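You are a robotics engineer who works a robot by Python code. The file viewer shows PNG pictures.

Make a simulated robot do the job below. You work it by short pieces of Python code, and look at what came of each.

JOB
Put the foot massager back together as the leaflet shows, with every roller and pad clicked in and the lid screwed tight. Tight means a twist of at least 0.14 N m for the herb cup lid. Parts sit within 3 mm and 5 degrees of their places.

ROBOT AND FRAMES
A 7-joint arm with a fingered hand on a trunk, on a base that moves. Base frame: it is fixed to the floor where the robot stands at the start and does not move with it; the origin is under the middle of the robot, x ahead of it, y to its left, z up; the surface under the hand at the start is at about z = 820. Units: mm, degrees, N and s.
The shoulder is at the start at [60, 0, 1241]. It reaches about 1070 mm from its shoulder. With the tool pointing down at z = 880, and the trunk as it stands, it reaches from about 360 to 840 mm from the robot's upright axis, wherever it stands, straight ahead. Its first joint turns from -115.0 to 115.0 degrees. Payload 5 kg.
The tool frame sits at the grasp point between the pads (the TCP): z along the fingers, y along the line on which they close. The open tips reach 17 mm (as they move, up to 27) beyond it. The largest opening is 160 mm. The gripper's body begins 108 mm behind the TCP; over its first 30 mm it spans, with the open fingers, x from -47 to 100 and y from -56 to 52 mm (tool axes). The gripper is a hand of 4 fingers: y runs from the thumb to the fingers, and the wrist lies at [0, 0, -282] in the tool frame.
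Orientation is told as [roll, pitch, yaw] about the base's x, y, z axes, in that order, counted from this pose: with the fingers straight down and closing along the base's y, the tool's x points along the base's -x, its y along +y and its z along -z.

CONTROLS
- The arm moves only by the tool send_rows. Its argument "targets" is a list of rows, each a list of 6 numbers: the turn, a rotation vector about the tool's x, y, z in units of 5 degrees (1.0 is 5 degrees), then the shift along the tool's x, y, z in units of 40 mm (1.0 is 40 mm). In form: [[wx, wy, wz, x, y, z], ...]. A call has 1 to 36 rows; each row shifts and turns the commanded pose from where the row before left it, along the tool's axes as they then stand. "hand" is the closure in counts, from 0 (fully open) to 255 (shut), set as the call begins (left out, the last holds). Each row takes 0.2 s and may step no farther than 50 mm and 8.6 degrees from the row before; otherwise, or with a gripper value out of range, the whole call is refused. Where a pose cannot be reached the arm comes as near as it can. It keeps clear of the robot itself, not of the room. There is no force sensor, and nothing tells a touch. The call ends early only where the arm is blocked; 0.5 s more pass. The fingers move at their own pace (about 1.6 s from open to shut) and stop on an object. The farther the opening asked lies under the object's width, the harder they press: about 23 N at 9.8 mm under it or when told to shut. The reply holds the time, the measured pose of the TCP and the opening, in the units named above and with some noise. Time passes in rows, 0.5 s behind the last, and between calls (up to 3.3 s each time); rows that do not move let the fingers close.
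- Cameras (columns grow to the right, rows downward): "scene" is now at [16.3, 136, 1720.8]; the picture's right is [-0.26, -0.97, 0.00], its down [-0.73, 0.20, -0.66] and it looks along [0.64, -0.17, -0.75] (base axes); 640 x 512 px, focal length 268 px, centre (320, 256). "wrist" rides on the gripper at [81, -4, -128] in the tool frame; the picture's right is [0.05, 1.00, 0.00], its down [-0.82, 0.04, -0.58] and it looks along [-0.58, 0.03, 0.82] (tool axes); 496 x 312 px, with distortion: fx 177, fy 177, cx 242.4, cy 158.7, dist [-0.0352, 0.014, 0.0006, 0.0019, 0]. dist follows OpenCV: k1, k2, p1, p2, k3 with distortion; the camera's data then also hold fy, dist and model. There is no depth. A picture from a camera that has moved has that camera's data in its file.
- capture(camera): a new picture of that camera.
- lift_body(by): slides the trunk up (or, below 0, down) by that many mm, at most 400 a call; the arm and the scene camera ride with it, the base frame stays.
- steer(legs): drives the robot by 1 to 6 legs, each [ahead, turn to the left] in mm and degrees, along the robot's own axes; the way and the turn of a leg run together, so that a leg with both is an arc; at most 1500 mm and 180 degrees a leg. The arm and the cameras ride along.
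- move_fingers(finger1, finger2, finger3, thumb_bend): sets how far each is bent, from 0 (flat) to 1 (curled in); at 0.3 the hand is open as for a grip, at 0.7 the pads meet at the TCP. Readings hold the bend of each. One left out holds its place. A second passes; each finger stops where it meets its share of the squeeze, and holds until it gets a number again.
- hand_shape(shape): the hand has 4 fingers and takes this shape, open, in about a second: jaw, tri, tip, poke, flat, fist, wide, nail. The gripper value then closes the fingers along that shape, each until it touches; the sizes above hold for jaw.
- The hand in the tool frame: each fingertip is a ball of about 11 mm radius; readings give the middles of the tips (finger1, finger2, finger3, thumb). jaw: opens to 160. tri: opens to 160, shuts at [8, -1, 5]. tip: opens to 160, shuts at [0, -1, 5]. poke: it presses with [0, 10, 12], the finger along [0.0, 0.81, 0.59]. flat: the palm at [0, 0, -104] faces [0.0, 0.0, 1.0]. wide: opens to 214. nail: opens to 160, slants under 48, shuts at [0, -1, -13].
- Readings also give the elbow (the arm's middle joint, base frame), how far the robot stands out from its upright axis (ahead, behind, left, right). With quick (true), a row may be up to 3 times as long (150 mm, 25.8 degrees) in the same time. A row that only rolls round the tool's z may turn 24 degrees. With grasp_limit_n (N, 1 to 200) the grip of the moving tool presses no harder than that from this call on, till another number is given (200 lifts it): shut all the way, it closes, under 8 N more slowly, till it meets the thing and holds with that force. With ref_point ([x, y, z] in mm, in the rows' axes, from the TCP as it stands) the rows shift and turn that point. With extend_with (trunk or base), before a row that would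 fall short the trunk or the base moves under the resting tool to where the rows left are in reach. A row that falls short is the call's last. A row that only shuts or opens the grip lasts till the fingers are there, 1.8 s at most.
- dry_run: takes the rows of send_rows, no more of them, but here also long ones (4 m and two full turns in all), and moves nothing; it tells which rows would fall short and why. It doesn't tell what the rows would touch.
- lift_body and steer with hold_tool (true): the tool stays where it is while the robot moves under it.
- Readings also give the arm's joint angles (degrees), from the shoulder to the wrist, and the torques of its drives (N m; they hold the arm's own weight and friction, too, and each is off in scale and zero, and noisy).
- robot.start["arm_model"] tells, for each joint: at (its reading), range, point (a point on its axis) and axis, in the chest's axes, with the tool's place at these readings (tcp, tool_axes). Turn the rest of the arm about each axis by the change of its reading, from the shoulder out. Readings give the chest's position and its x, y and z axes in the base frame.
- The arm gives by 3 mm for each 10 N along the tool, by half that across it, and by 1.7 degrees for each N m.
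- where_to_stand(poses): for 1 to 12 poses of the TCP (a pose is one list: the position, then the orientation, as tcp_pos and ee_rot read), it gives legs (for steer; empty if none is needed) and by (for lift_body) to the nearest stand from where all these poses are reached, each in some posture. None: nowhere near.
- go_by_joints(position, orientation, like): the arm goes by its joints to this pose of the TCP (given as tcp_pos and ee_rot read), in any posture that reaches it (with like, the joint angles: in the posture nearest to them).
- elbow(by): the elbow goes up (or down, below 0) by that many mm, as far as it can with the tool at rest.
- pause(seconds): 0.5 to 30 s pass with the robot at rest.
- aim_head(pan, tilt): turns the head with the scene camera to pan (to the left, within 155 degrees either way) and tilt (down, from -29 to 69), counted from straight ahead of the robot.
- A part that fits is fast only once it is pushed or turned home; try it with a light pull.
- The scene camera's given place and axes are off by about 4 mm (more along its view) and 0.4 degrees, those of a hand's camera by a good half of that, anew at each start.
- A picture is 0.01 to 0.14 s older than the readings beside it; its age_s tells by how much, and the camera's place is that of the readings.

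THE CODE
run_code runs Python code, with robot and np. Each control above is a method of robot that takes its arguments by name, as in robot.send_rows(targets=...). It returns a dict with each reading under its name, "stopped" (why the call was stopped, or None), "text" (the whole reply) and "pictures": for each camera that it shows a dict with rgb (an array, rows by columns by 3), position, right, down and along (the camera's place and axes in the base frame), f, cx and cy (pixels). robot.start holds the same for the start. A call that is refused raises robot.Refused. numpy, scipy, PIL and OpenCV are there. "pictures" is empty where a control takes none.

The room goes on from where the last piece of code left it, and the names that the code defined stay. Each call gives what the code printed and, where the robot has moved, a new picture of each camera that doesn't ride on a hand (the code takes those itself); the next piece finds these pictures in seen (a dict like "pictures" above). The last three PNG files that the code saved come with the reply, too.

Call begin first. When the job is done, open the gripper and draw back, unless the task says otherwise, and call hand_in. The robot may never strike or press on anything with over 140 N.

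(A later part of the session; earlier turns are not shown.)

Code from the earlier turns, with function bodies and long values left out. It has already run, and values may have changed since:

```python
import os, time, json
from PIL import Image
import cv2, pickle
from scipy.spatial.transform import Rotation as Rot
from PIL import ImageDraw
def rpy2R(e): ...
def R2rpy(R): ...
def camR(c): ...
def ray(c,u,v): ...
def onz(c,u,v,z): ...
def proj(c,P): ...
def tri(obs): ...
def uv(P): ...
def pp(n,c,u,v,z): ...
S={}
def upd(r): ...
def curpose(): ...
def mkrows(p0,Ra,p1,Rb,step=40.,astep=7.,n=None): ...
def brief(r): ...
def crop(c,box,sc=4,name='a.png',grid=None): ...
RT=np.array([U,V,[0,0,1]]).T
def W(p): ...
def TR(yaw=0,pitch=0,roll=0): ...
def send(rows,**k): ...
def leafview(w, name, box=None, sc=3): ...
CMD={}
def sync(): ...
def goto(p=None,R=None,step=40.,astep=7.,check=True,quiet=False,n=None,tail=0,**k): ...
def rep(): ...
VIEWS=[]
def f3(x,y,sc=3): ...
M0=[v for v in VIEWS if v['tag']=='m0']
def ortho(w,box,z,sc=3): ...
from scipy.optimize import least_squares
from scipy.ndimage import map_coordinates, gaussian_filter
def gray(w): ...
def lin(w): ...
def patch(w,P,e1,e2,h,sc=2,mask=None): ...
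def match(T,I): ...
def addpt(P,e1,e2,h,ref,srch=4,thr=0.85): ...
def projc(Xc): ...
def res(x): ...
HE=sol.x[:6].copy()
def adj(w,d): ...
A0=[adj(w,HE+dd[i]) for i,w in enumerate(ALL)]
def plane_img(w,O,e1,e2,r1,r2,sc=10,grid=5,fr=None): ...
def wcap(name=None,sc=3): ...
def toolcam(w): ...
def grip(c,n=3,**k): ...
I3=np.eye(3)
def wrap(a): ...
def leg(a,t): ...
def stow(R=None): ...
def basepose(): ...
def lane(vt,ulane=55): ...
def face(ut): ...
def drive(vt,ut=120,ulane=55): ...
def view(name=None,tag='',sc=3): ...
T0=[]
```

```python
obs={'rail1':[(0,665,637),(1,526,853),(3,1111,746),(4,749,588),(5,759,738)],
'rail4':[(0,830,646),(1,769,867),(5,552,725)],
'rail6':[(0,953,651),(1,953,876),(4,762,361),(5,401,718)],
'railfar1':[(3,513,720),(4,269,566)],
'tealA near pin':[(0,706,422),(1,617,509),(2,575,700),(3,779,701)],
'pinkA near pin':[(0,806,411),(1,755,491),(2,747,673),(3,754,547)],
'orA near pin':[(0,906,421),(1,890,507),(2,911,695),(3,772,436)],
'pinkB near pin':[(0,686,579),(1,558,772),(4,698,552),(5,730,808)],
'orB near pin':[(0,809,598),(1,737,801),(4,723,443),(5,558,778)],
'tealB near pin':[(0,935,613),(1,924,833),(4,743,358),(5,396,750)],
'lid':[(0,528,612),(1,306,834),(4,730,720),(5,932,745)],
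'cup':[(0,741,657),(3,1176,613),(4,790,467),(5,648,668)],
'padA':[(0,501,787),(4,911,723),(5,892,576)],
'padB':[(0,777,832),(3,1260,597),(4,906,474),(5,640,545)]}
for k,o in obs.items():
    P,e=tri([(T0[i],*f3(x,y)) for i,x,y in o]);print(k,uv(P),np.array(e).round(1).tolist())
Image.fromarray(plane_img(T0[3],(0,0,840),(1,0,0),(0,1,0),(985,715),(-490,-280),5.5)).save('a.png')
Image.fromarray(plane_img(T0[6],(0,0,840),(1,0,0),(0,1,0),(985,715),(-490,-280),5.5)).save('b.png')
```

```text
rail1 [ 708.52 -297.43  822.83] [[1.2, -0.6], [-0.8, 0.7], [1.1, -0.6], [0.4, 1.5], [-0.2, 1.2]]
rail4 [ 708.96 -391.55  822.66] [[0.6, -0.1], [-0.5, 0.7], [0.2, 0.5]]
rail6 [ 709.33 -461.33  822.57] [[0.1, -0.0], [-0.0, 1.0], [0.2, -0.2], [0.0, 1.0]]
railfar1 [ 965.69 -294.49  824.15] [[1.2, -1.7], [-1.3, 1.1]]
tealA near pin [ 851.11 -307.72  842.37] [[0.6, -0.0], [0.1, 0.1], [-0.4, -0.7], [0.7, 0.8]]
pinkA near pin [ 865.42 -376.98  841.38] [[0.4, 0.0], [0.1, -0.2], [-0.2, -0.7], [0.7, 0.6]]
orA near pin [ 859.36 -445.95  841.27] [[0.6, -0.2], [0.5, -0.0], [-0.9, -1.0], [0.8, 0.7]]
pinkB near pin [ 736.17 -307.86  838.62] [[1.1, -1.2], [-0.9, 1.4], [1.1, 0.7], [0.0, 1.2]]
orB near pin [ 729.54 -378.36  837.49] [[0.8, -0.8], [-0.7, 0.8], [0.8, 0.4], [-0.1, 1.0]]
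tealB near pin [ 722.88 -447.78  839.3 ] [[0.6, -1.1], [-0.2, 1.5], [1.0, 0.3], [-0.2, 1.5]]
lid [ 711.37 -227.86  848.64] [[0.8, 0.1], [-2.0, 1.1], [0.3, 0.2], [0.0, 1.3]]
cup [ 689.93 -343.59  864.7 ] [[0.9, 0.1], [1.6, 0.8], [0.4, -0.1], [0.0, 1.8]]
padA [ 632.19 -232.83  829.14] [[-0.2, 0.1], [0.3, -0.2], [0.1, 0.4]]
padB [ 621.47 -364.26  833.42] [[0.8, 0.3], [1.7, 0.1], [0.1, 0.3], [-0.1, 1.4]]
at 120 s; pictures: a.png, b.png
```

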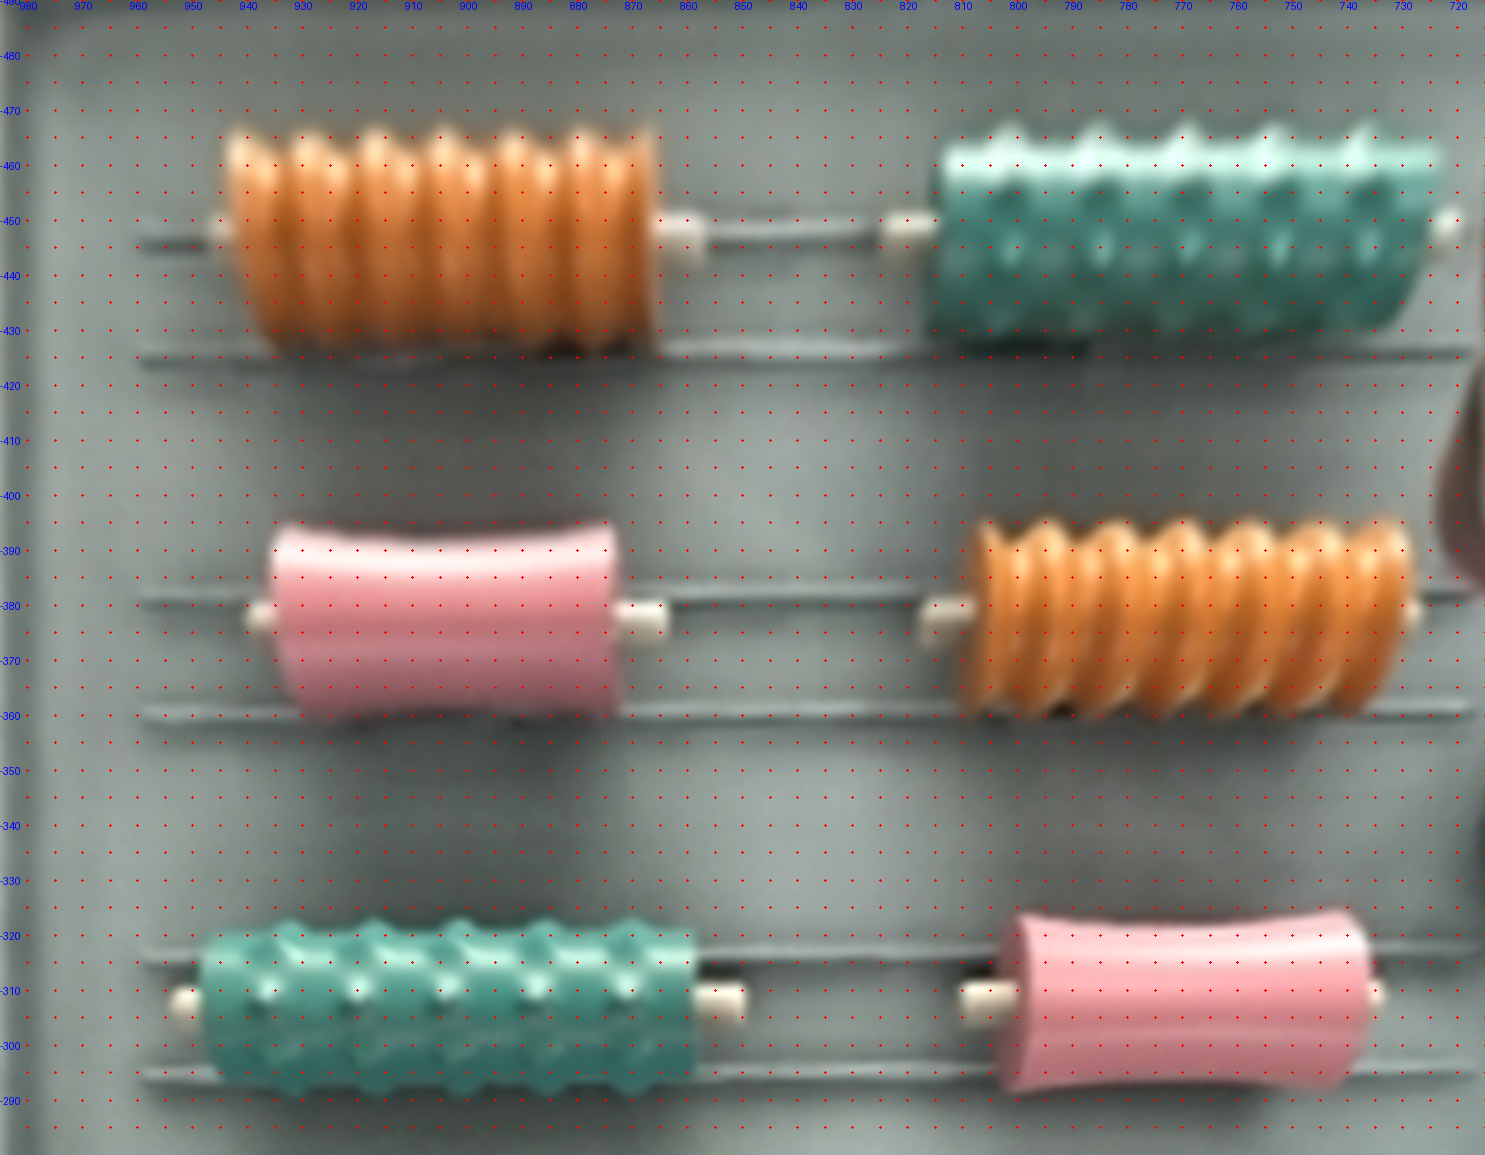

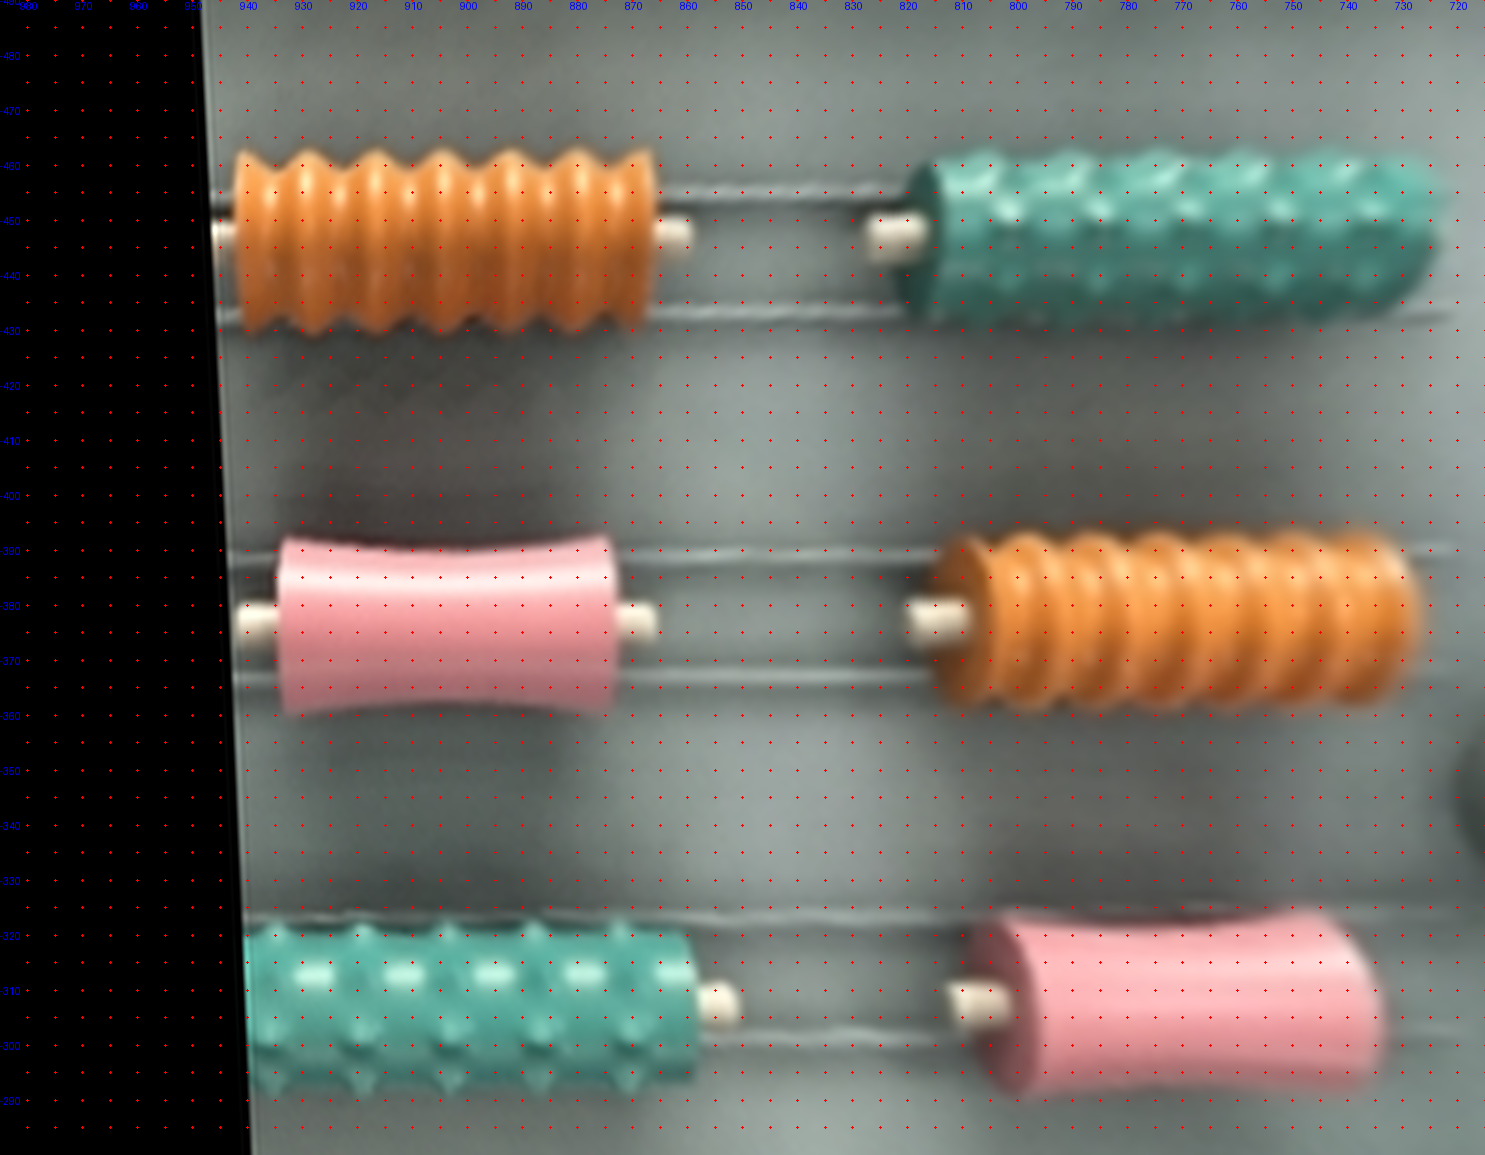

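```python
def circ(c,ax,r,n=60):
    ax=np.array(ax,float);ax/=np.linalg.norm(ax); a=np.cross(ax,[0,0,1.] if abs(ax[2])<.9 else [1.,0,0]);a/=np.linalg.norm(a);b=np.cross(ax,a)
    t=np.linspace(0,2*np.pi,n+1); return np.array(c,float)+r*(np.cos(t)[:,None]*a+np.sin(t)[:,None]*b)
LEN={'teal':86.,'orange':72.,'pink':58.}
def roller_lines(c,ax,kind):
    c=np.array(c,float);ax=np.array(ax,float);ax/=np.linalg.norm(ax);L=LEN[kind]/2;r=13.5 if kind=='teal' else 15.5
    return [circ(c+ax*L,ax,r),circ(c-ax*L,ax,r),circ(c+ax*(L+9),ax,4),circ(c-ax*(L+9),ax,4)]
def overlay(w,sets,box=(130,60,370,290),sc=5,fr=None,name='a.png'):
    fr=RT if fr is None else fr
    im=Image.fromarray(w['rgb'][::-1,::-1]).crop(box); im=im.resize((im.width*sc,im.height*sc),Image.BICUBIC); d=ImageDraw.Draw(im)
    for lines,col in sets:
        for l in lines:
            q=proj(w,np.array(l)@fr.T); q=np.array([495,311])-q; q=(q-np.array(box[:2])+0.5)*sc-0.5
            d.line([tuple(x) for x in q],fill=col,width=1)
    if name: im.save(name)
    return np.array(im)
def servo(p,R,tol=0.6,it=2,**k):
    # go to p (table frame) and trim by the measured pose
    sync_err=None
    goto(np.array(p)+OFF['p'],OFF['R']@R,quiet=True,**k)
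    for i in range(it):
        pm,Rm=curpose(); e=np.array(p)-uv(pm); er=Rot.from_matrix(R@Rm.T).as_rotvec()
        if np.abs(e).max()<tol and np.degrees(np.abs(er).max())<0.3: break
        OFF['p']=OFF['p']+0.8*e; OFF['R']=Rot.from_rotvec(0.8*er).as_matrix()@OFF['R']
        goto(np.array(p)+OFF['p'],OFF['R']@R,quiet=True,check=False)
    pm,Rm=curpose(); print('at',uv(pm),'err',uv(pm)-p,'rerr',RT.T@np.degrees(Rot.from_matrix(Rm@R.T).as_rotvec()),'gap',S['finger_gap'],'q',S['joint angles'])
OFF={}
def sync():
    CMD['p'],CMD['R']=curpose(); OFF['p']=np.zeros(3); OFF['R']=np.eye(3)
OFF['p']=np.zeros(3); OFF['R']=np.eye(3)
def rel(d,n=None,step=10,**k):
    return goto(uv(CMD['p'])+np.array(d,float),None,step=step,n=n,check=False,quiet=True,**k)
goto([850,-330,980],TR(-90,0),quiet=True)
goto([900,-307,950],TR(0,0),quiet=True,hand=185)
servo([903.3,-306.7,880],TR(0,0))
print(S['fingertips'])
w=view(None,'g')
overlay(w,[(roller_lines([903.3,-307.7,839.5],[1,0,0],'teal'),(255,0,0)),(roller_lines([903.5,-377,839.5],[1,0,0],'pink'),(255,0,0))],box=(150,110,370,290))
```

```text
at [ 903.22 -307.11  877.9 ] err [-0.08 -0.41 -2.1 ] rerr [ 0.1 -0.  -0.1] gap 44.6 q [0.2, 66.1, 5.7, 60.8, -23.2, 62.5, -100.9]
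[[30.2, 31.9, 6.2], [0.1, 32.7, 5.9], [-29.0, 32.3, 6.2], [-0.2, -35.3, 3.8]]
at 129 s; pictures: scene, a.png
```

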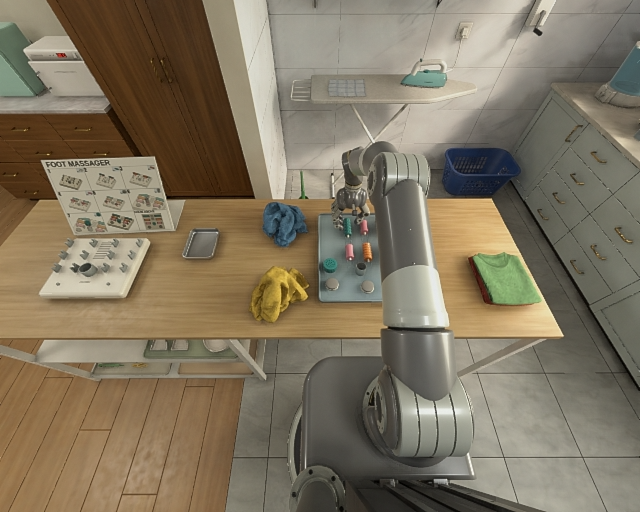

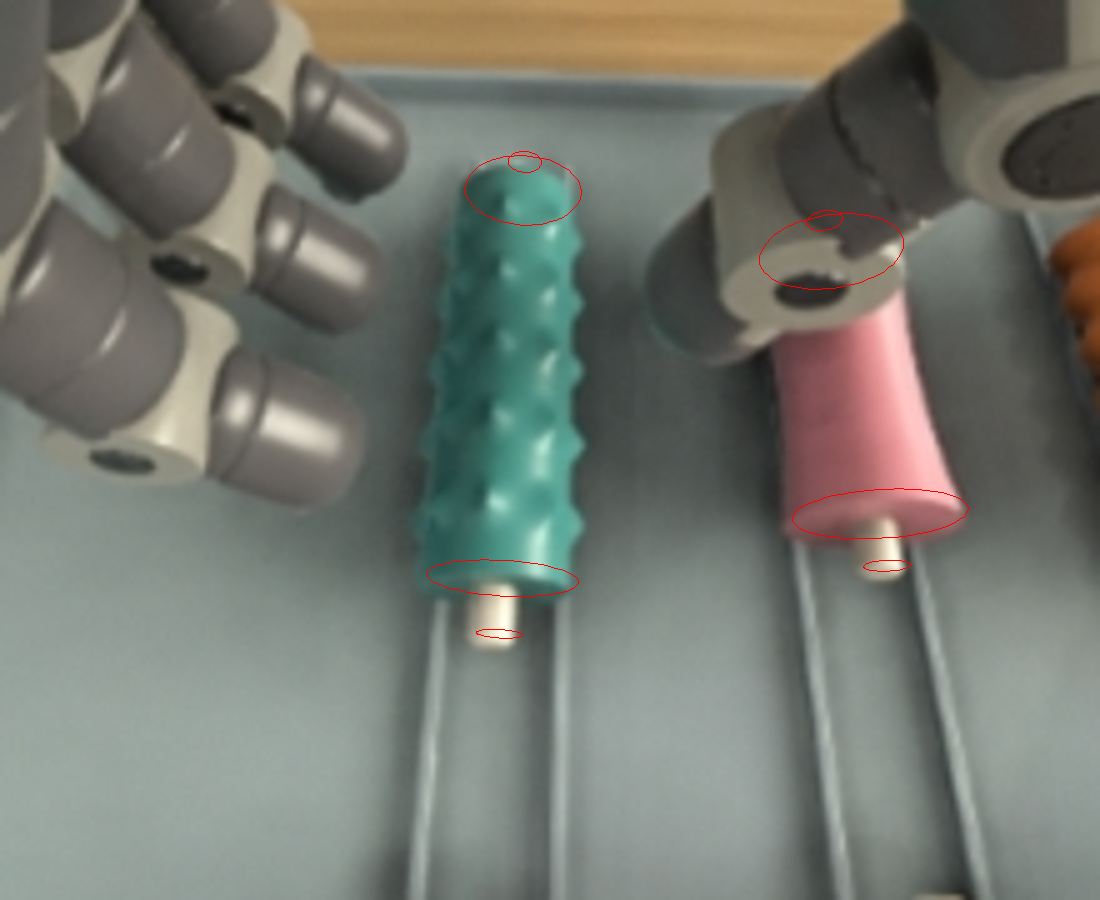

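```python
def softmask(w,kind):
    a=w['rgb'].astype(float)+8; s=a.sum(2); R_,G_,B_=a[...,0],a[...,1],a[...,2]
    if kind=='teal': f=(G_-R_)/s; lo,hi=0.05,0.13
    elif kind=='orange': f=(R_-B_)/s; lo,hi=0.12,0.30
    else: f=(R_-G_)/s; lo,hi=0.03,0.11
    return np.clip((f-lo)/(hi-lo),0,1)
def profile(kind,L=None):
    L=(L or LEN[kind])/2
    if kind=='teal': x=np.array([-L,L]); r=np.array([14.2,14.2])
    elif kind=='orange': x=np.linspace(-L,L,25); r=14.3+1.3*np.cos(x/L*6*np.pi)
    else: x=np.linspace(-L,L,7); r=13.4+2.1*(x/L)**2
    return x,r
def render_sil(w,rings,box,fr,ss=4,blur=0.7):
    x0,y0,x1,y1=box; im=np.zeros(((y1-y0)*ss,(x1-x0)*ss),np.uint8)
    q=proj(w,np.concatenate(rings)@fr.T).reshape(len(rings),-1,2); q=((q-[x0,y0]+0.5)*ss-0.5)*16
    for i in range(len(rings)-1):
        h=cv2.convexHull(np.concatenate([q[i],q[i+1]]).round().astype(np.int32)); cv2.fillConvexPoly(im,h,255,cv2.LINE_AA,4)
    return gaussian_filter(cv2.resize(im.astype(np.float32)/255,(x1-x0,y1-y0),interpolation=cv2.INTER_AREA),blur)
def numfit(fun,x0,steps,it=12,loss=0.3):
    x=np.array(x0,float)
    for k in range(it):
        r=fun(x); J=np.stack([(fun(x+np.eye(len(x))[i]*s)-fun(x-np.eye(len(x))[i]*s))/(2*s) for i,s in enumerate(steps)],1)
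        wt=1/(1+(r/loss)**2) if k>2 else np.ones_like(r); wt[-len(x):]=1
        dx=-np.linalg.solve(J.T@(J*wt[:,None])+1e-6*np.eye(len(x)),J.T@(wt*r)); x+=dx
        if k>3 and np.abs(dx/np.array(steps)).max()<0.05: break
    return x
def fit_roller(ws,c,ax,kind,fr=None,sig=(5,5,5,5,5),freeL=0.01):
    fr=RT if fr is None else fr
    c=np.array(c,float);ax=np.array(ax,float);ax/=np.linalg.norm(ax); e1=np.cross([0,0,1.],ax);e1/=np.linalg.norm(e1);e2=np.cross(ax,e1)
    def pose(x):
        a=ax+np.radians(x[3])*e1+np.radians(x[4])*e2; return c+x[:3],a/np.linalg.norm(a)
    def rings(x):
        cc,a=pose(x); xs,rs=profile(kind,LEN[kind]+x[5]); return [circ(cc+a*t,a,r+x[6],32) for t,r in zip(xs,rs)]
    data=[]
    for w in ws:
        q=proj(w,np.concatenate(rings(np.zeros(7)))@fr.T); box=(max(0,int(q[:,0].min())-9),max(0,int(q[:,1].min())-9),min(496,int(q[:,0].max())+10),min(312,int(q[:,1].max())+10))
        data.append((w,box,softmask(w,kind)[box[1]:box[3],box[0]:box[2]]))
    sg=np.array(list(sig)+[freeL,0.7])
    def fun(x):
        rr=rings(x); return np.concatenate([(render_sil(w,rr,b,fr)-m).ravel() for w,b,m in data]+[x/sg*0.5])
    x=numfit(fun,np.zeros(7),[.3,.3,.3,.4,.4,.4,.2])
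    return (*pose(x),x)
RP={}
for n,kind,c,ii in [('tealA','teal',(903,-307.7,839.5),[0,1,2,3]),('pinkA','pink',(903.5,-377,839.5),[0,1,2,3,6]),('orA','orange',(903.5,-446.5,839.5),[0,1,2,3,6]),('pinkB','pink',(772,-308,839),[0,1,3,4,6]),('orB','orange',(772,-378,839),[0,1,3,4,6]),('tealB','teal',(772,-447.5,839),[0,1,3,4,6])]:
    cc,a,x=fit_roller([T0[i] for i in ii],c,[1,0,0],kind,freeL=3); RP[n]=(cc,a); print(n,cc,a,'dL,dr',x[5:])
print(fit_roller([w],RP['tealA'][0],[1,0,0],'teal',sig=(5,5,.5,5,.5)))
```

```text
tealA [ 902.06 -307.12  839.44] [ 1.    0.01 -0.02] dL,dr [-4.07  0.27]
pinkA [ 903.27 -376.7   838.8 ] [ 1.    0.   -0.07] dL,dr [-0.96  0.7 ]
orA [ 904.38 -445.72  837.51] [ 1.   -0.   -0.05] dL,dr [-0.82 -0.91]
pinkB [ 772.61 -307.47  837.9 ] [ 1.    0.02 -0.03] dL,dr [-1.75  0.54]
orB [ 772.94 -377.38  837.48] [1.   0.01 0.  ] dL,dr [-2.35 -0.29]
tealB [ 773.43 -447.83  837.5 ] [ 1.    0.01 -0.01] dL,dr [-2.72 -0.7 ]
(array([ 902.67, -306.31,  838.47]), array([ 1.  , -0.  , -0.01]), array([ 0.62,  0.81, -0.97, -0.09, -0.83, -0.  ,  0.08]))
at 129 s; pictures: none, as the robot has not moved
```

```python
CT_p=np.array([81.0,-4.0,-128.1])
CC=toolcam(M0[0]); CCp=CC['position'].copy(); CCR=camR(CC)
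def tool_from_cam(w):
    R=camR(w)@CCR.T; return w['position']-R@CCp, R
def pick_move(w,target,Rt=None,step=8,**k):
    # move so that the tool, as seen by the camera, comes to target (table frame)
    p,R=tool_from_cam(w); d=np.array(target)-uv(p)
    Rn=CMD['R'] if Rt is None else Rt@R.T@CMD['R']
    return goto(uv(CMD['p'])+d,Rn,step=step,check=False,quiet=True,**k)
print(uv(tool_from_cam(w)[0]),uv(curpose()[0]),uv(CMD['p']))
p=uv(tool_from_cam(w)[0]); 
pick_move(w,[902.7,-305.5,p[2]-5]); rel([0,0,843.5-(p[2]-5)],step=8); rep()
w=view(None,'g'); print(uv(tool_from_cam(w)[0]),S['fingertips'],S['joint torques'])
a=overlay(w,[(roller_lines([902.7,-306.5,838.4],[1,0,0],'teal'),(255,0,0))],box=(170,110,340,290),sc=4,name=None)
r=grip(255,n=5,grasp_limit_n=14); print(r['finger_gap'],r['fingertips'],r['bend'])
rel([0,0,30],step=6); rep(); print(S['fingertips'])
w=view(None,'g')
b=overlay(toolcam(w),[(roller_lines([0,-1,5],[1,0,0],'teal'),(255,0,0))],box=(170,110,340,290),sc=4,fr=I3,name=None)
Image.fromarray(np.hstack([a,b])).save('a.png')
print(fit_roller([toolcam(w)],[0,-1,5],[1,0,0],'teal',fr=I3,sig=(5,5,1,5,1)))
```

```text
[ 902.88 -307.56  877.76] [ 903.17 -306.92  878.  ] [ 901.43 -306.64  879.04]
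t 130.8 tcp [ 902.81 -304.33  843.8 ] err [ 1.56  0.25 -0.98] rerr [ 0.1  -0.08 -0.1 ] gap 44.6 q [0.0, 69.6, 5.7, 59.2, -22.9, 60.2, -99.9] stop None
[ 903.91 -306.2   843.68] [[30.2, 31.9, 6.2], [0.1, 32.7, 5.9], [-29.0, 32.3, 6.2], [-0.2, -35.3, 3.8]] [0.59, -26.77, 0.01, -9.63, 0.0, 0.04, -0.16]
28.9 [[29.2, 23.6, 6.0], [-0.5, 25.2, 6.4], [-29.6, 23.4, 5.7], [0.0, -25.6, 4.2]] [0.63, 0.64, 0.64, 0.63]
t 134.5 tcp [ 902.95 -305.43  874.2 ] err [ 1.7  -0.85 -0.58] rerr [ 0.1  -0.18 -0.1 ] gap 28.9 q [0.1, 66.3, 5.8, 60.9, -23.3, 62.0, -100.4] stop None
[[29.2, 23.6, 6.0], [-0.5, 25.2, 6.4], [-29.6, 23.4, 5.7], [0.0, -25.6, 4.2]]
(array([-0.56, -0.81,  6.96]), array([ 1.  ,  0.01, -0.04]), array([-0.56,  0.19,  1.96,  0.65, -2.06, -0.  , -0.09]))
at 135 s; pictures: scene, a.png
```

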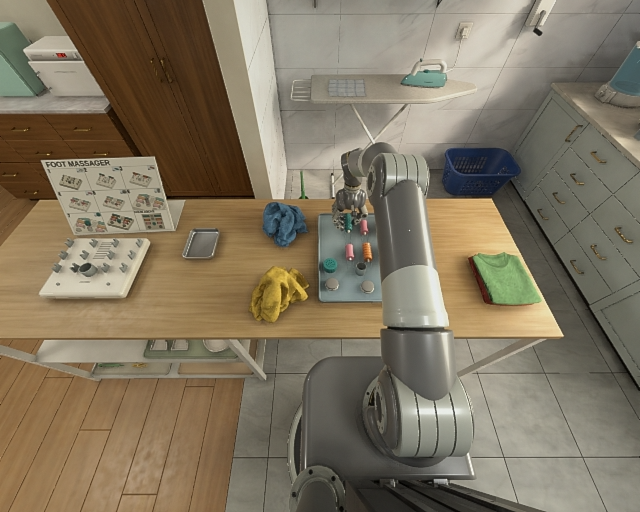

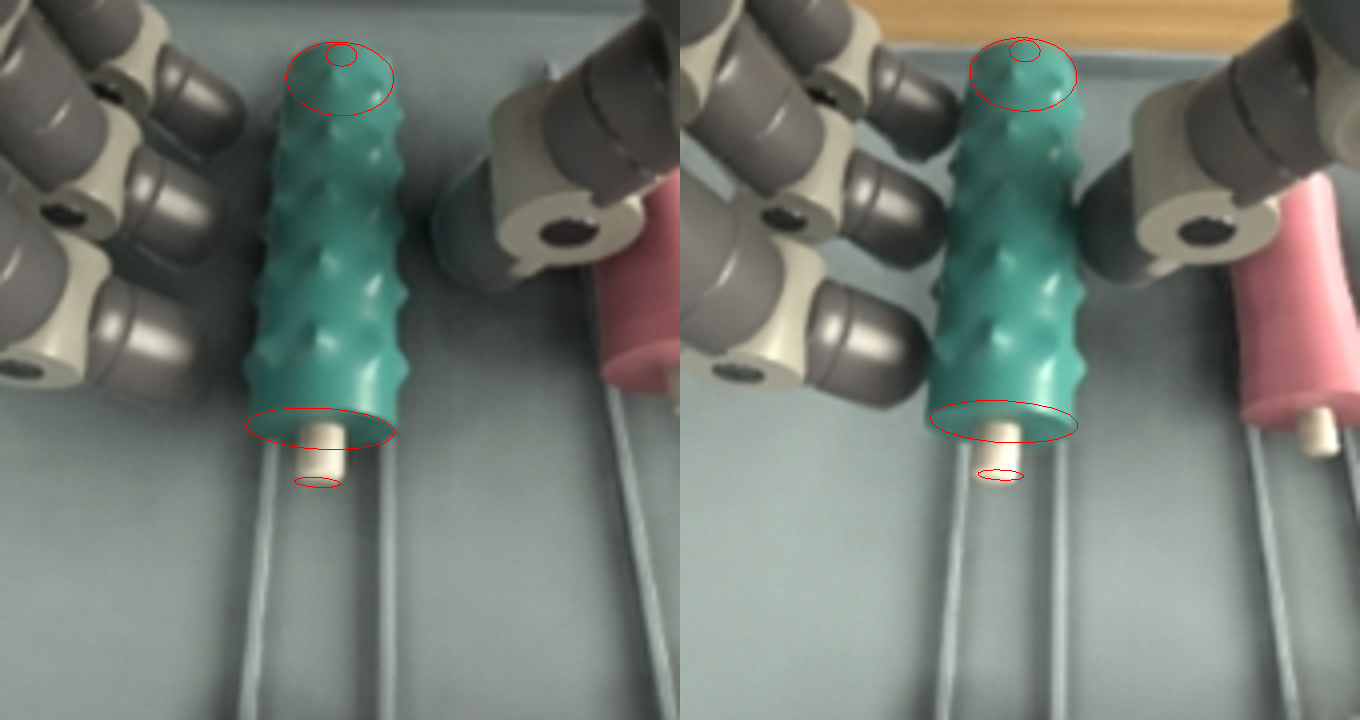

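```python
goto([890,-306,1010],step=25,quiet=True)
stow(TR(-45,0)); rep()
drive(665,ut=120)
print(S['finger_gap'],S['fingertips'])
goto([740,680,1010],TR(-90,0))
wa=view('a.png','m1',sc=2)
```

```text
t 138.6 tcp [ 639.08 -341.23 1059.7 ] err [ 2.08  0.63 -0.3 ] rerr [ 0.14 -0.42 -0.2 ] gap 28.9 q [-3.0, 16.0, -3.6, 121.0, -11.3, 49.7, -59.6] stop None
lane end [ 57.4 654.7  89.1]
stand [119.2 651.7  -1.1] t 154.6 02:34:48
27.7 [[29.9, 23.8, 6.7], [-0.1, 22.5, 6.0], [-29.9, 22.6, 6.0], [0.0, -25.6, 4.2]]
t 156.5 tcp [ 741.07  680.92 1008.3 ] err [ 1.07  0.92 -1.7 ] rerr [-0.1 -0.1 -0.2] gap 27.6 q [-12.6, 35.2, -11.1, 99.4, -5.6, 54.0, -17.7] stop None
at 157 s; pictures: scene, a.png
```

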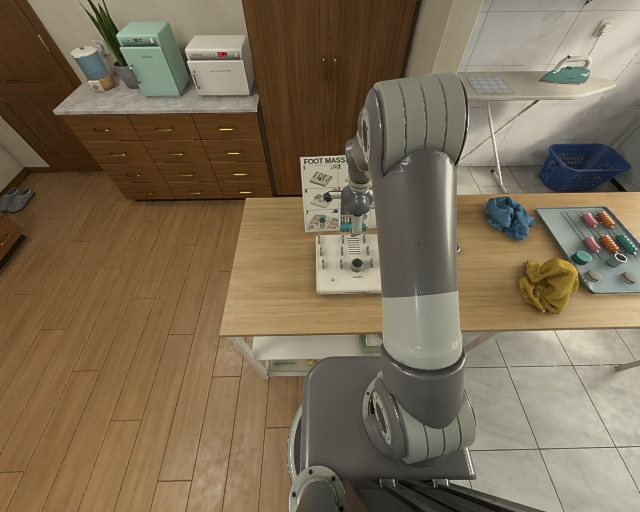

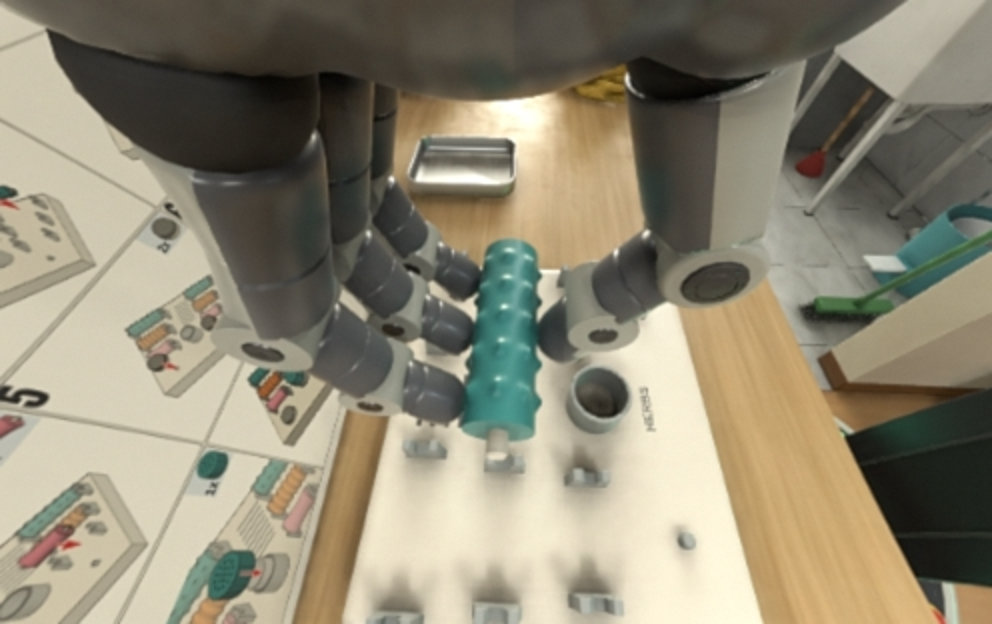

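```python
ZT=858.5; VC=658.25; ROW={'teal':800.0,'orange':741.5,'pink':683.2}; GAP={'teal':88.,'orange':74.,'pink':60.}; VR=90.15; FT=6.8
FP=np.array([(-14.6,0),(-11.4,26.5),(-6.5,26.5),(-4.4,22.5),(-4.4,14.5),(4.4,14.5),(4.4,22.5),(6.5,26.5),(11.4,26.5),(14.6,0)])
FORKS=[(k,s,t,ROW[k],VC+s*VR+t*(GAP[k]/2+FT/2)) for k in ROW for s in (1,-1) for t in (1,-1)]
WELL=np.array([672.3,658.3]); STUD={1:np.array([619.3,748.3]),-1:np.array([619.3,568.3])}
def fork_lines(u,v):
    a=np.array([[u+x,v+FT/2,ZT+z] for x,z in FP]); b=a-[0,FT,0]
    return [np.vstack([a,a[:1]]),np.vstack([b,b[:1]])]+[np.array([a[i],b[i]]) for i in (0,1,2,7,8,9)]
def mass_lines():
    L=[]
    for f in FORKS: L+=fork_lines(f[3],f[4])
    for i in range(8):
        u=733.9+10.87*i; L.append(np.array([[u-1.8,680.6,ZT],[u+1.8,680.6,ZT],[u+1.8,635.9,ZT],[u-1.8,635.9,ZT],[u-1.8,680.6,ZT]]))
    L+=[circ([*WELL,888],[0,0,1],19.5),circ([*WELL,888],[0,0,1],22.2)]
    for s in STUD.values(): L+=[circ([*s,ZT],[0,0,1],5),circ([*s,ZT+7],[0,0,1],4)]
    return L
def render_mass(w,ss=3):
    # flat-shaded picture of the massager's top, for patch matching
    im=np.full((312*ss,496*ss),215,np.uint8); cp=uv(w['position']); faces=[]
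    def add(P,n,col):
        P=np.array(P)
        if (cp-P.mean(0))@np.array(n)>0: faces.append((np.linalg.norm(cp-P.mean(0)),P,col))
    def draw(P,col):
        Xc=(P@RT.T-w['position'])@camR(w)
        if Xc[:,2].min()<20 or np.abs(Xc[:,:2]/Xc[:,2:]).max()>2.2: return
        q=((projc(Xc)+0.5)*ss-0.5)*16; cv2.fillPoly(im,[q.round().astype(np.int32)],int(col),cv2.LINE_AA,4)
    for i in range(8):
        u=733.9+10.87*i; draw(np.array([[u-1.8,680.6,ZT],[u+1.8,680.6,ZT],[u+1.8,635.9,ZT],[u-1.8,635.9,ZT]]),85)
    objs=[]
    for f in FORKS:
        faces=[]; u,v=f[3:]; a=np.array([[u+x,v+FT/2,ZT+z] for x,z in FP]); b=a-[0,FT,0]
        for i in range(9):
            d=FP[i+1]-FP[i]; n=np.array([-d[1],0,d[0]]);n/=np.linalg.norm(n)
            add([a[i],a[i+1],b[i+1],b[i]],n,110+(55 if FP[i][1]>20 else 25)*n[2])
        faces.sort(key=lambda x:-x[0]); add(a,[0,1,0],110); add(b,[0,-1,0],110)
        objs.append((np.hypot(u-cp[0],v-cp[1]),[(P,c) for _,P,c in faces]))
    def cyl(c,r,z0,z1,col):
        a=circ([*c,z0],[0,0,1],r,32);b=circ([*c,z1],[0,0,1],r,32); return [(np.array([a[i],a[i+1],b[i+1],b[i]]),col) for i in range(32)]
    objs.append((np.hypot(*(WELL-cp[:2])),cyl(WELL,22.2,ZT,888,120)+[(circ([*WELL,888],[0,0,1],22.2),155),(circ([*WELL,888],[0,0,1],19.4),60)]))
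    for s in STUD.values(): objs.append((np.hypot(*(s-cp[:2])),cyl(s,5,ZT,ZT+6,115)+[(circ([*s,ZT+6.5],[0,0,1],4.3),160)]))
    for _,fs in sorted(objs,key=lambda x:-x[0]):
        for P,c in fs: draw(P,c)
    return gaussian_filter(cv2.resize(im.astype(np.float32),(496,312),interpolation=cv2.INTER_AREA),0.65)
FEAT=[(np.array([f[3],f[4],ZT+12]),18) for f in FORKS]+[(np.array([u,v,ZT]),11) for u in (739.3,772,804.6) for v in (680.6,635.9)]+[(np.array([*WELL,888]),25)]+[(np.array([*s,ZT+3]),11) for s in STUD.values()]
def locate(w,srch=5,thr=0.8,verbose=True,iters=3):
    # returns the camera, refined so that it sees the massager model in its nominal place
    c=w; up=3
    G=cv2.resize(gray(w).astype(np.float32),None,fx=up,fy=up,interpolation=cv2.INTER_CUBIC)
    for it in range(iters):
        Rr=cv2.resize(render_mass(c),None,fx=up,fy=up,interpolation=cv2.INTER_CUBIC); P=[];Q=[];Wt=[];ids=[]
        for k,(p,rad) in enumerate(FEAT):
            Xc=(W(p)-c['position'])@camR(c)
            if Xc[2]<40 or abs(Xc[0]/Xc[2])>1.5: continue
            q=proj(c,W(p))[0]; h=int(min(26,rad*177/Xc[2])*up); s=int((srch if it==0 else 2.5)*up); x,y=((q+0.5)*up).astype(int)
            x0,x1,y0,y1=max(x-h,s),min(x+h,496*up-s),max(y-h,s),min(y+h,312*up-s)
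            if x1-x0<1.3*h or y1-y0<1.0*h: continue
            m=match(Rr[y0:y1,x0:x1],G[y0-s:y1+s,x0-s:x1+s])
            if m and m[2]>thr: P.append(p);Q.append(q+np.array(m[:2])/up);Wt.append(m[2]);ids.append(k)
        if len(P)<2: print('locate: too few',len(P)); return None
        P=np.array(P);Q=np.array(Q);Wt=np.array(Wt); c0=uv(w['position']); sg=0.15+1.5*(1-Wt)
        def cam(x):
            Rz=Rot.from_rotvec(RT@np.radians(x[3:])).as_matrix(); d=dict(w); d['position']=w['position']+RT@x[:3]; d['right'],d['down'],d['along']=(Rz@camR(w)).T; return d
        def f(x): return np.concatenate([((proj(cam(x),P@RT.T)-Q)/sg[:,None]).ravel(),x/np.array([5,5,.7,.15,.15,1.0])])
        so=least_squares(f,np.zeros(6),loss='soft_l1'); c=cam(so.x)
    e=proj(c,P@RT.T)-Q
    if verbose: print('locate',so.x,'n',len(P),ids,'rms %.2f'%np.sqrt((e**2).mean()))
    c['fix']=so.x; return c
for i in (0,6,7,10): locate(A0[i])
ca=locate(wa)
c,a,x=fit_roller([toolcam(wa)],[0,-1,5],[1,0,0],'teal',fr=I3,sig=(5,5,2,5,5)); print(c,a,x)
i1=overlay(ca,[(mass_lines(),(255,0,0))],box=(170,110,360,312),sc=4,name=None)
i2=overlay(toolcam(wa),[(roller_lines(c,a,'teal'),(255,0,0))],box=(170,110,360,312),sc=4,fr=I3,name=None)
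Image.fromarray(np.hstack([i1,i2])).save('a.png')
```

```text
locate [-0.2  -0.21  1.03 -0.01  0.04  0.03] n 7 [12, 13, 14, 15, 18, 19, 20] rms 0.37
locate [-0.34  1.84  0.51 -0.38 -0.06  0.05] n 14 [1, 2, 3, 5, 7, 10, 11, 12, 14, 15, 16, 18, 19, 20] rms 0.42
locate [ 0.02  0.19  1.35 -0.07  0.02  0.07] n 8 [2, 11, 12, 13, 14, 15, 17, 18] rms 0.47
locate [ 0.07 -0.08  0.69 -0.01 -0.01  0.06] n 7 [12, 13, 14, 15, 18, 19, 20] rms 0.23
locate [ 1.28 -0.39  0.37 -0.    0.03  0.06] n 2 [18, 19] rms 0.17
[-3.58  0.11  7.43] [ 1.    0.01 -0.09] [-3.58  1.11  2.43  0.78 -5.05 -0.   -0.74]
at 157 s; pictures: a.png
```

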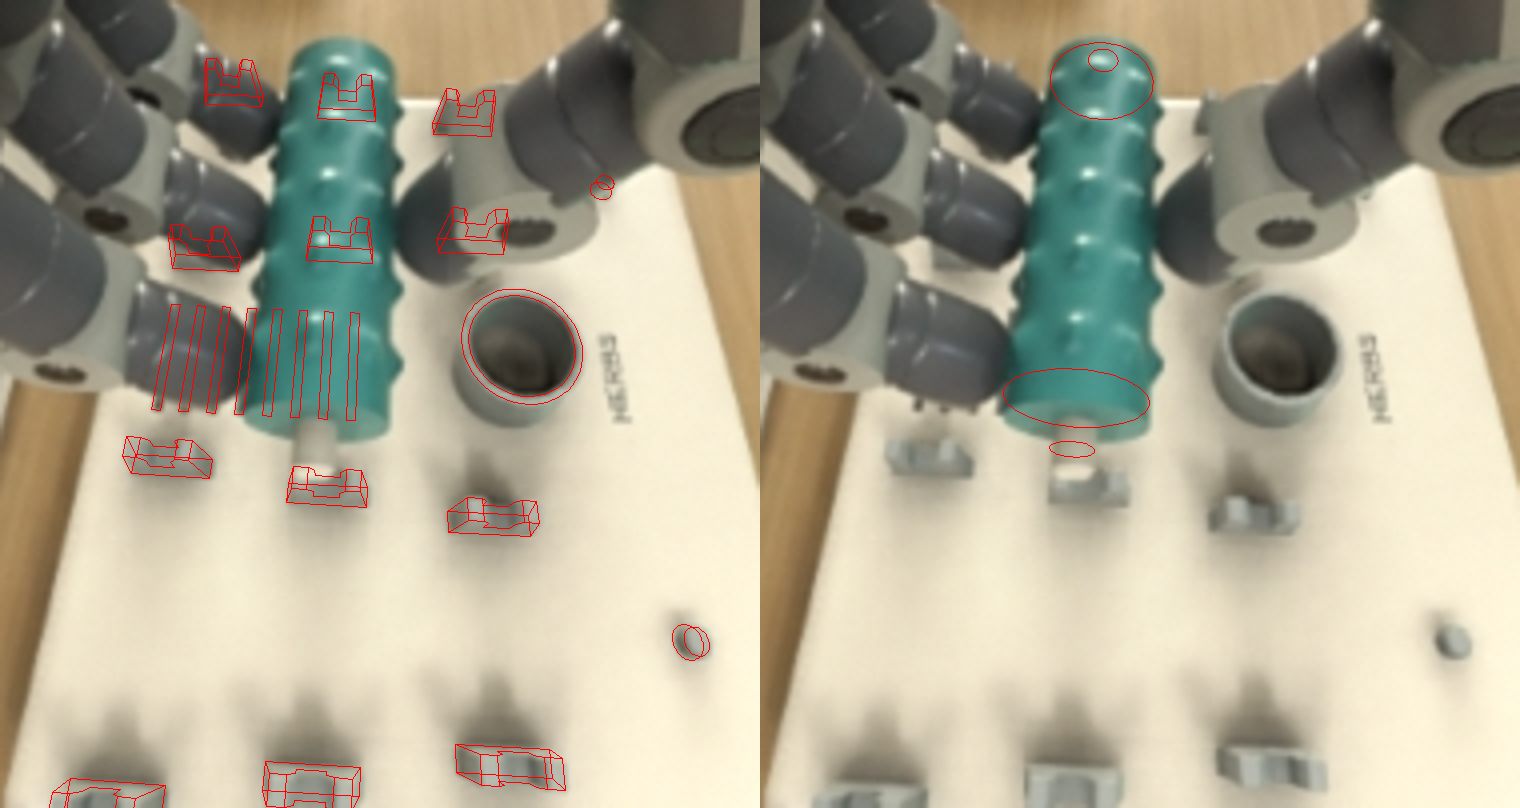

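```python
def feat_img(g):
    l=np.log(g+20); return (gaussian_filter(l,0.3)-gaussian_filter(l,2.0)).astype(np.float32)
def locate(w,srch=4,thr=0.7,verbose=True,iters=3,skip=()):
    c=w; up=3
    G=cv2.resize(feat_img(gray(w)),None,fx=up,fy=up,interpolation=cv2.INTER_CUBIC)
    for it in range(iters):
        Rr=cv2.resize(feat_img(render_mass(c)),None,fx=up,fy=up,interpolation=cv2.INTER_CUBIC); P=[];Q=[];Wt=[];ids=[]
        for k,(p,rad) in enumerate(FEAT):
            Xc=(W(p)-c['position'])@camR(c)
            if k in skip or Xc[2]<40 or abs(Xc[0]/Xc[2])>1.5: continue
            q=proj(c,W(p))[0]; h=int(min(26,rad*177/Xc[2])*up); s=int((srch if it==0 else 2.5)*up); x,y=((q+0.5)*up).astype(int)
            x0,x1,y0,y1=max(x-h,s),min(x+h,496*up-s),max(y-h,s),min(y+h,312*up-s)
            if x1-x0<1.3*h or y1-y0<1.0*h: continue
            m=match(Rr[y0:y1,x0:x1],G[y0-s:y1+s,x0-s:x1+s])
            if m and m[2]>thr: P.append(p);Q.append(q+np.array(m[:2])/up);Wt.append(m[2]);ids.append(k)
        if len(P)<2: print('locate: too few',len(P)); return None
        P=np.array(P);Q=np.array(Q);Wt=np.array(Wt); sg=0.1+1.0*(1-Wt)
        def cam(x):
            Rz=Rot.from_rotvec(RT@np.radians(x[3:])).as_matrix(); d=dict(w); d['position']=w['position']+RT@x[:3]; d['right'],d['down'],d['along']=(Rz@camR(w)).T; return d
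        def f(x): return np.concatenate([((proj(cam(x),P@RT.T)-Q)/sg[:,None]).ravel(),x/np.array([5,5,.5,.1,.1,1.0])])
        so=least_squares(f,np.zeros(6),loss='soft_l1'); c=cam(so.x)
    e=proj(c,P@RT.T)-Q
    if verbose: print('locate',so.x,'n',len(P),ids,'rms %.2f'%np.sqrt((e**2).mean()))
    c['fix']=so.x; return c
for i in (0,6,7,10): locate(A0[i])
locate(wa)
goto([799,748.8,950],TR(-90,0),quiet=True); w=view(None,'m1'); c=locate(w)
pick_move(c or w,[800,748.4,912],TR(-90,0)); w=view(None,'m1'); c=locate(w); print(uv(tool_from_cam(c or w)[0]))
i1=overlay(c or w,[(mass_lines(),(255,0,0))],box=(170,110,360,312),sc=4,name=None)
i2=overlay(toolcam(w),[(roller_lines([0,-0.3,6],[1,0,0],'teal'),(255,0,0))],box=(205,190,300,291),sc=8,fr=I3,name=None)
Image.fromarray(np.hstack([i1,i2])).save('a.png')
```

```text
locate [-0.56 -0.    0.39 -0.   -0.09 -0.03] n 8 [2, 12, 13, 14, 15, 16, 17, 19] rms 0.17
locate [-0.06  1.02  0.26 -0.17 -0.05 -0.01] n 17 [1, 2, 3, 5, 6, 7, 10, 11, 12, 13, 14, 15, 16, 17, 18, 19, 20] rms 0.15
locate [-0.1  -0.02  0.81 -0.02 -0.02  0.07] n 11 [2, 6, 10, 11, 12, 13, 14, 15, 16, 17, 18] rms 0.12
locate [-0.06 -0.11  0.48 -0.01 -0.05 -0.06] n 8 [10, 12, 13, 14, 15, 18, 19, 20] rms 0.19
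locate [ 1.81 -0.74 -0.   -0.   -0.   -0.27] n 2 [18, 19] rms 0.02
locate [ 0.45 -0.11  0.07 -0.01 -0.   -0.02] n 4 [6, 7, 15, 19] rms 0.10
locate [ 0.85  0.54  0.13 -0.06 -0.01  0.  ] n 7 [2, 6, 7, 13, 14, 15, 19] rms 0.24
[798.64 748.8  911.37]
at 160 s; pictures: scene, a.png
```

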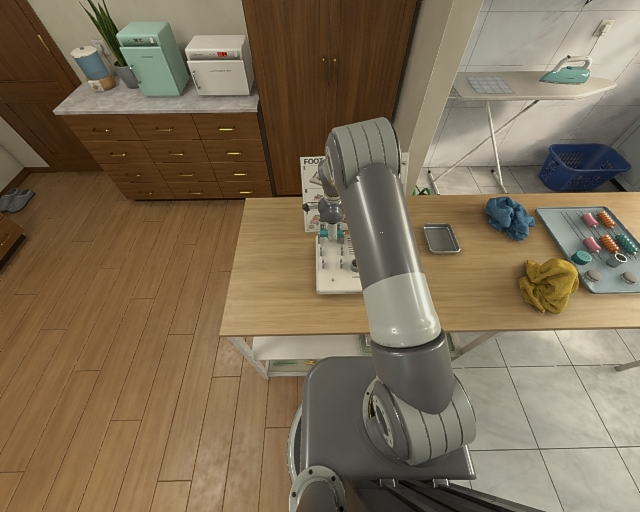

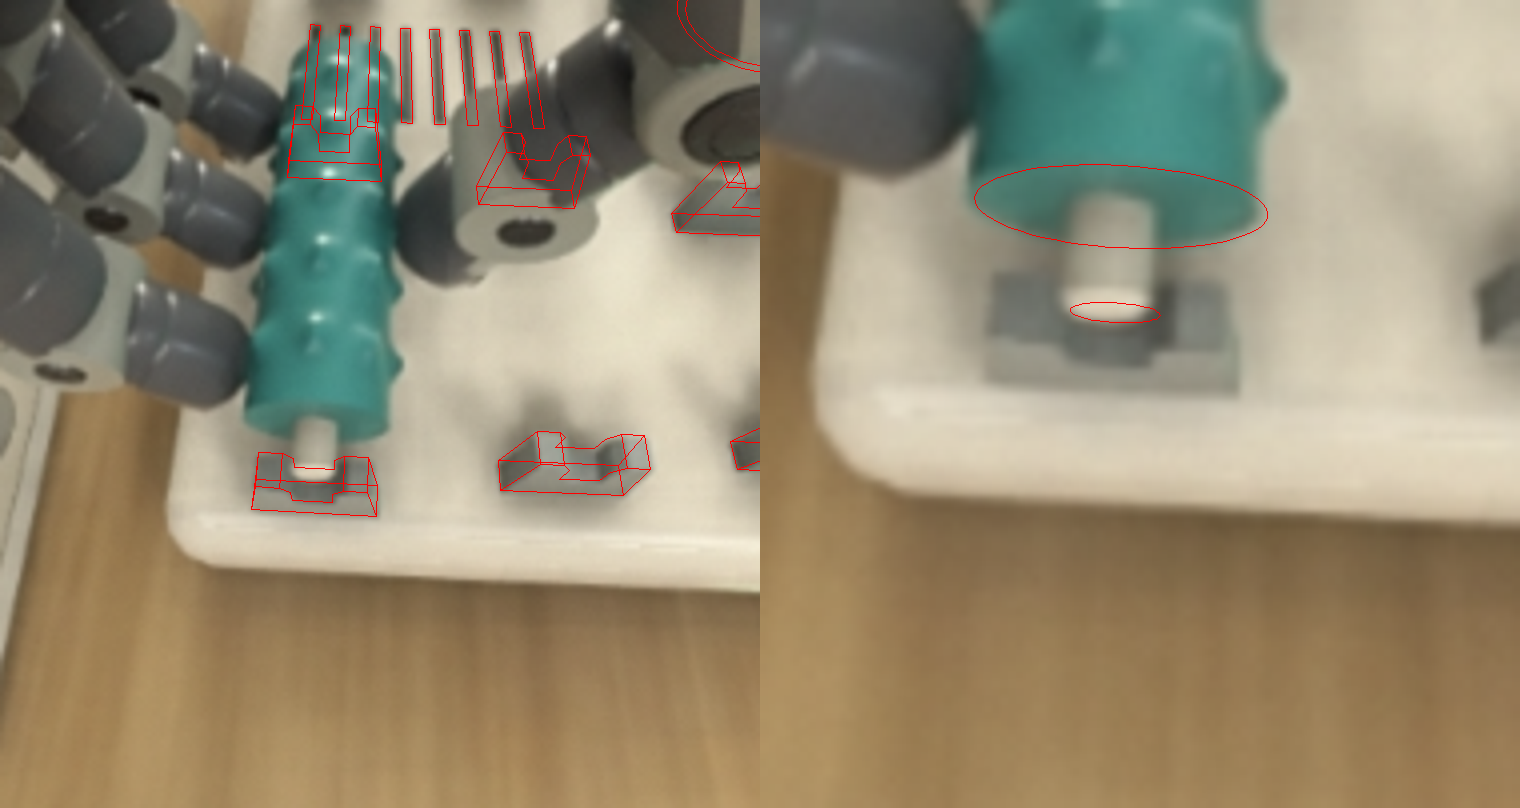

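```python
def edge_find(w,q,nrm,srch=2.5):
    img=gaussian_filter(w['rgb'].astype(float),(0.5,0.5,0)); t=np.arange(-srch-0.5,srch+0.51,0.25); out=[];st=[]
    for p,n in zip(q,nrm):
        xy=p+t[:,None]*n; pr=np.stack([map_coordinates(img[...,c],[xy[:,1],xy[:,0]],order=3,mode='nearest',prefilter=False) for c in range(3)],1)
        g=np.linalg.norm(pr[4:]-pr[:-4],axis=1); tt=t[2:-2]; i=(g*np.exp(-tt**2/(2*(1.2*srch)**2))).argmax()
        while 0<i<len(g)-1 and (g[i+1]>g[i] or g[i-1]>g[i]): i+= 1 if g[i+1]>g[i] else -1
        if i in (0,len(g)-1): out.append(0);st.append(0);continue
        out.append(tt[i]+0.25*(g[i-1]-g[i+1])/(2*(g[i-1]-2*g[i]+g[i+1])-1e-9)); st.append(g[i])
    return np.array(out),np.array(st)
REND={'teal':13.5,'orange':15.5,'pink':15.5}
def roller_edges(cp,c,a,kind):
    # visible outline points (with tangents) of a roller seen from cp
    L=LEN[kind]/2; r=REND[kind]
    if (cp-c)@a<0: a=-a
    d=cp-c; d-=a*(d@a); D=np.linalg.norm(d); up=d/D; sd=np.cross(a,up); P=[];T=[];G=[]
    def ring(x,r,angs,g):
        for t in np.radians(angs):
            P.append(c+a*x+r*(np.cos(t)*up+np.sin(t)*sd)); T.append(-np.sin(t)*up+np.cos(t)*sd); G.append(g)
    def side(xs,rf,g):
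        for x in xs:
            for s in (1,-1):
                rr=rf(x); t=s*np.arccos(rr/D); P.append(c+a*x+rr*(np.cos(t)*up+np.sin(t)*sd)); T.append(a); G.append(g)
    face=(cp-c)@a>L
    ring(L,r,[110,120,130,140,150,210,220,230,240,250] if face else [-60,-50,-40,-30,30,40,50,60],0)
    ring(-L,r,[-60,-45,-30,-15,0,15,30,45,60] ,1)
    if kind=='teal': side([L-2,L-4,L-6,-L+2,-L+4,-L+6],lambda x:r,2)
    if kind=='pink': side([L-2,L-5,L-8,L-11,-L+2,-L+5,-L+8],lambda x:13.4+2.1*(x/L)**2,2)
    if kind=='orange': side([L-0.5,L-12,-L+12,-L+0.5],lambda x:15.4,2)
    side([L+5,L+6.5,L+8],lambda x:4.,3)
    return np.array(P),np.array(T),np.array(G)
def efit_roller(w,c,a,kind,fr=None,sig=(3,3,1.0,3,1.5),verbose=True):
    fr=RT if fr is None else fr
    c=np.array(c,float);a=np.array(a,float);a/=np.linalg.norm(a); e1=np.cross([0,0,1.],a);e1/=np.linalg.norm(e1);e2=np.cross(a,e1); cp=fr.T@w['position']
    def pose(x):
        b=a+np.radians(x[3])*e1+np.radians(x[4])*e2; return c+x[:3],b/np.linalg.norm(b)
    x=np.zeros(5)
    for s in (4,2.5,1.5):
        P,T,G=roller_edges(cp,*pose(x),kind); q=proj(w,P@fr.T); t=proj(w,(P+0.1*T)@fr.T)-q; t/=np.linalg.norm(t,axis=1,keepdims=True); n=np.stack([-t[:,1],t[:,0]],1)
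        d,stn=edge_find(w,q,n,s); ok=stn>8; tg=q+d[:,None]*n
        def f(x):
            P=roller_edges(cp,*pose(x),kind)[0]; return np.concatenate([(((proj(w,P@fr.T)-tg)*n).sum(1)/0.3)[ok],x/np.array(sig)])
        so=least_squares(f,x,loss='cauchy'); x=so.x
    cc,aa=pose(x)
    if verbose: print('roller',cc,'yaw,pitch',np.degrees([np.arctan2(aa[1],aa[0]),np.arcsin(aa[2])]),'n',ok.sum(),'/',len(ok),'med res %.2f'%np.median(np.abs(so.fun[:-5])*0.3))
    return cc,aa
rc,ra=efit_roller(toolcam(w),[0,-0.3,6],[1,0,0],'teal',fr=I3)
def show(w,c,rc,ra,kind,name='a.png',box=(190,110,320,250)):
    i1=overlay(c or w,[(mass_lines(),(255,0,0))],box=box,sc=5,name=None)
    i2=overlay(toolcam(w),[(roller_lines(rc,ra,kind),(255,0,0))],box=box,sc=5,fr=I3,name=None)
    Image.fromarray(np.hstack([i1,i2])).save(name)
show(w,c,rc,ra,'teal')
def held(c,rc,ra):
    p,R=tool_from_cam(c); return uv(p+R@rc), uv(R@ra)
print(held(c,rc,ra))
```

```text
roller [-0.24  0.09  5.62] yaw,pitch [0.75 1.28] n 36 / 37 med res 0.08
(array([798.74, 748.55, 905.76]), array([ 0.01,  1.  , -0.03]))
at 160 s; pictures: a.png
```

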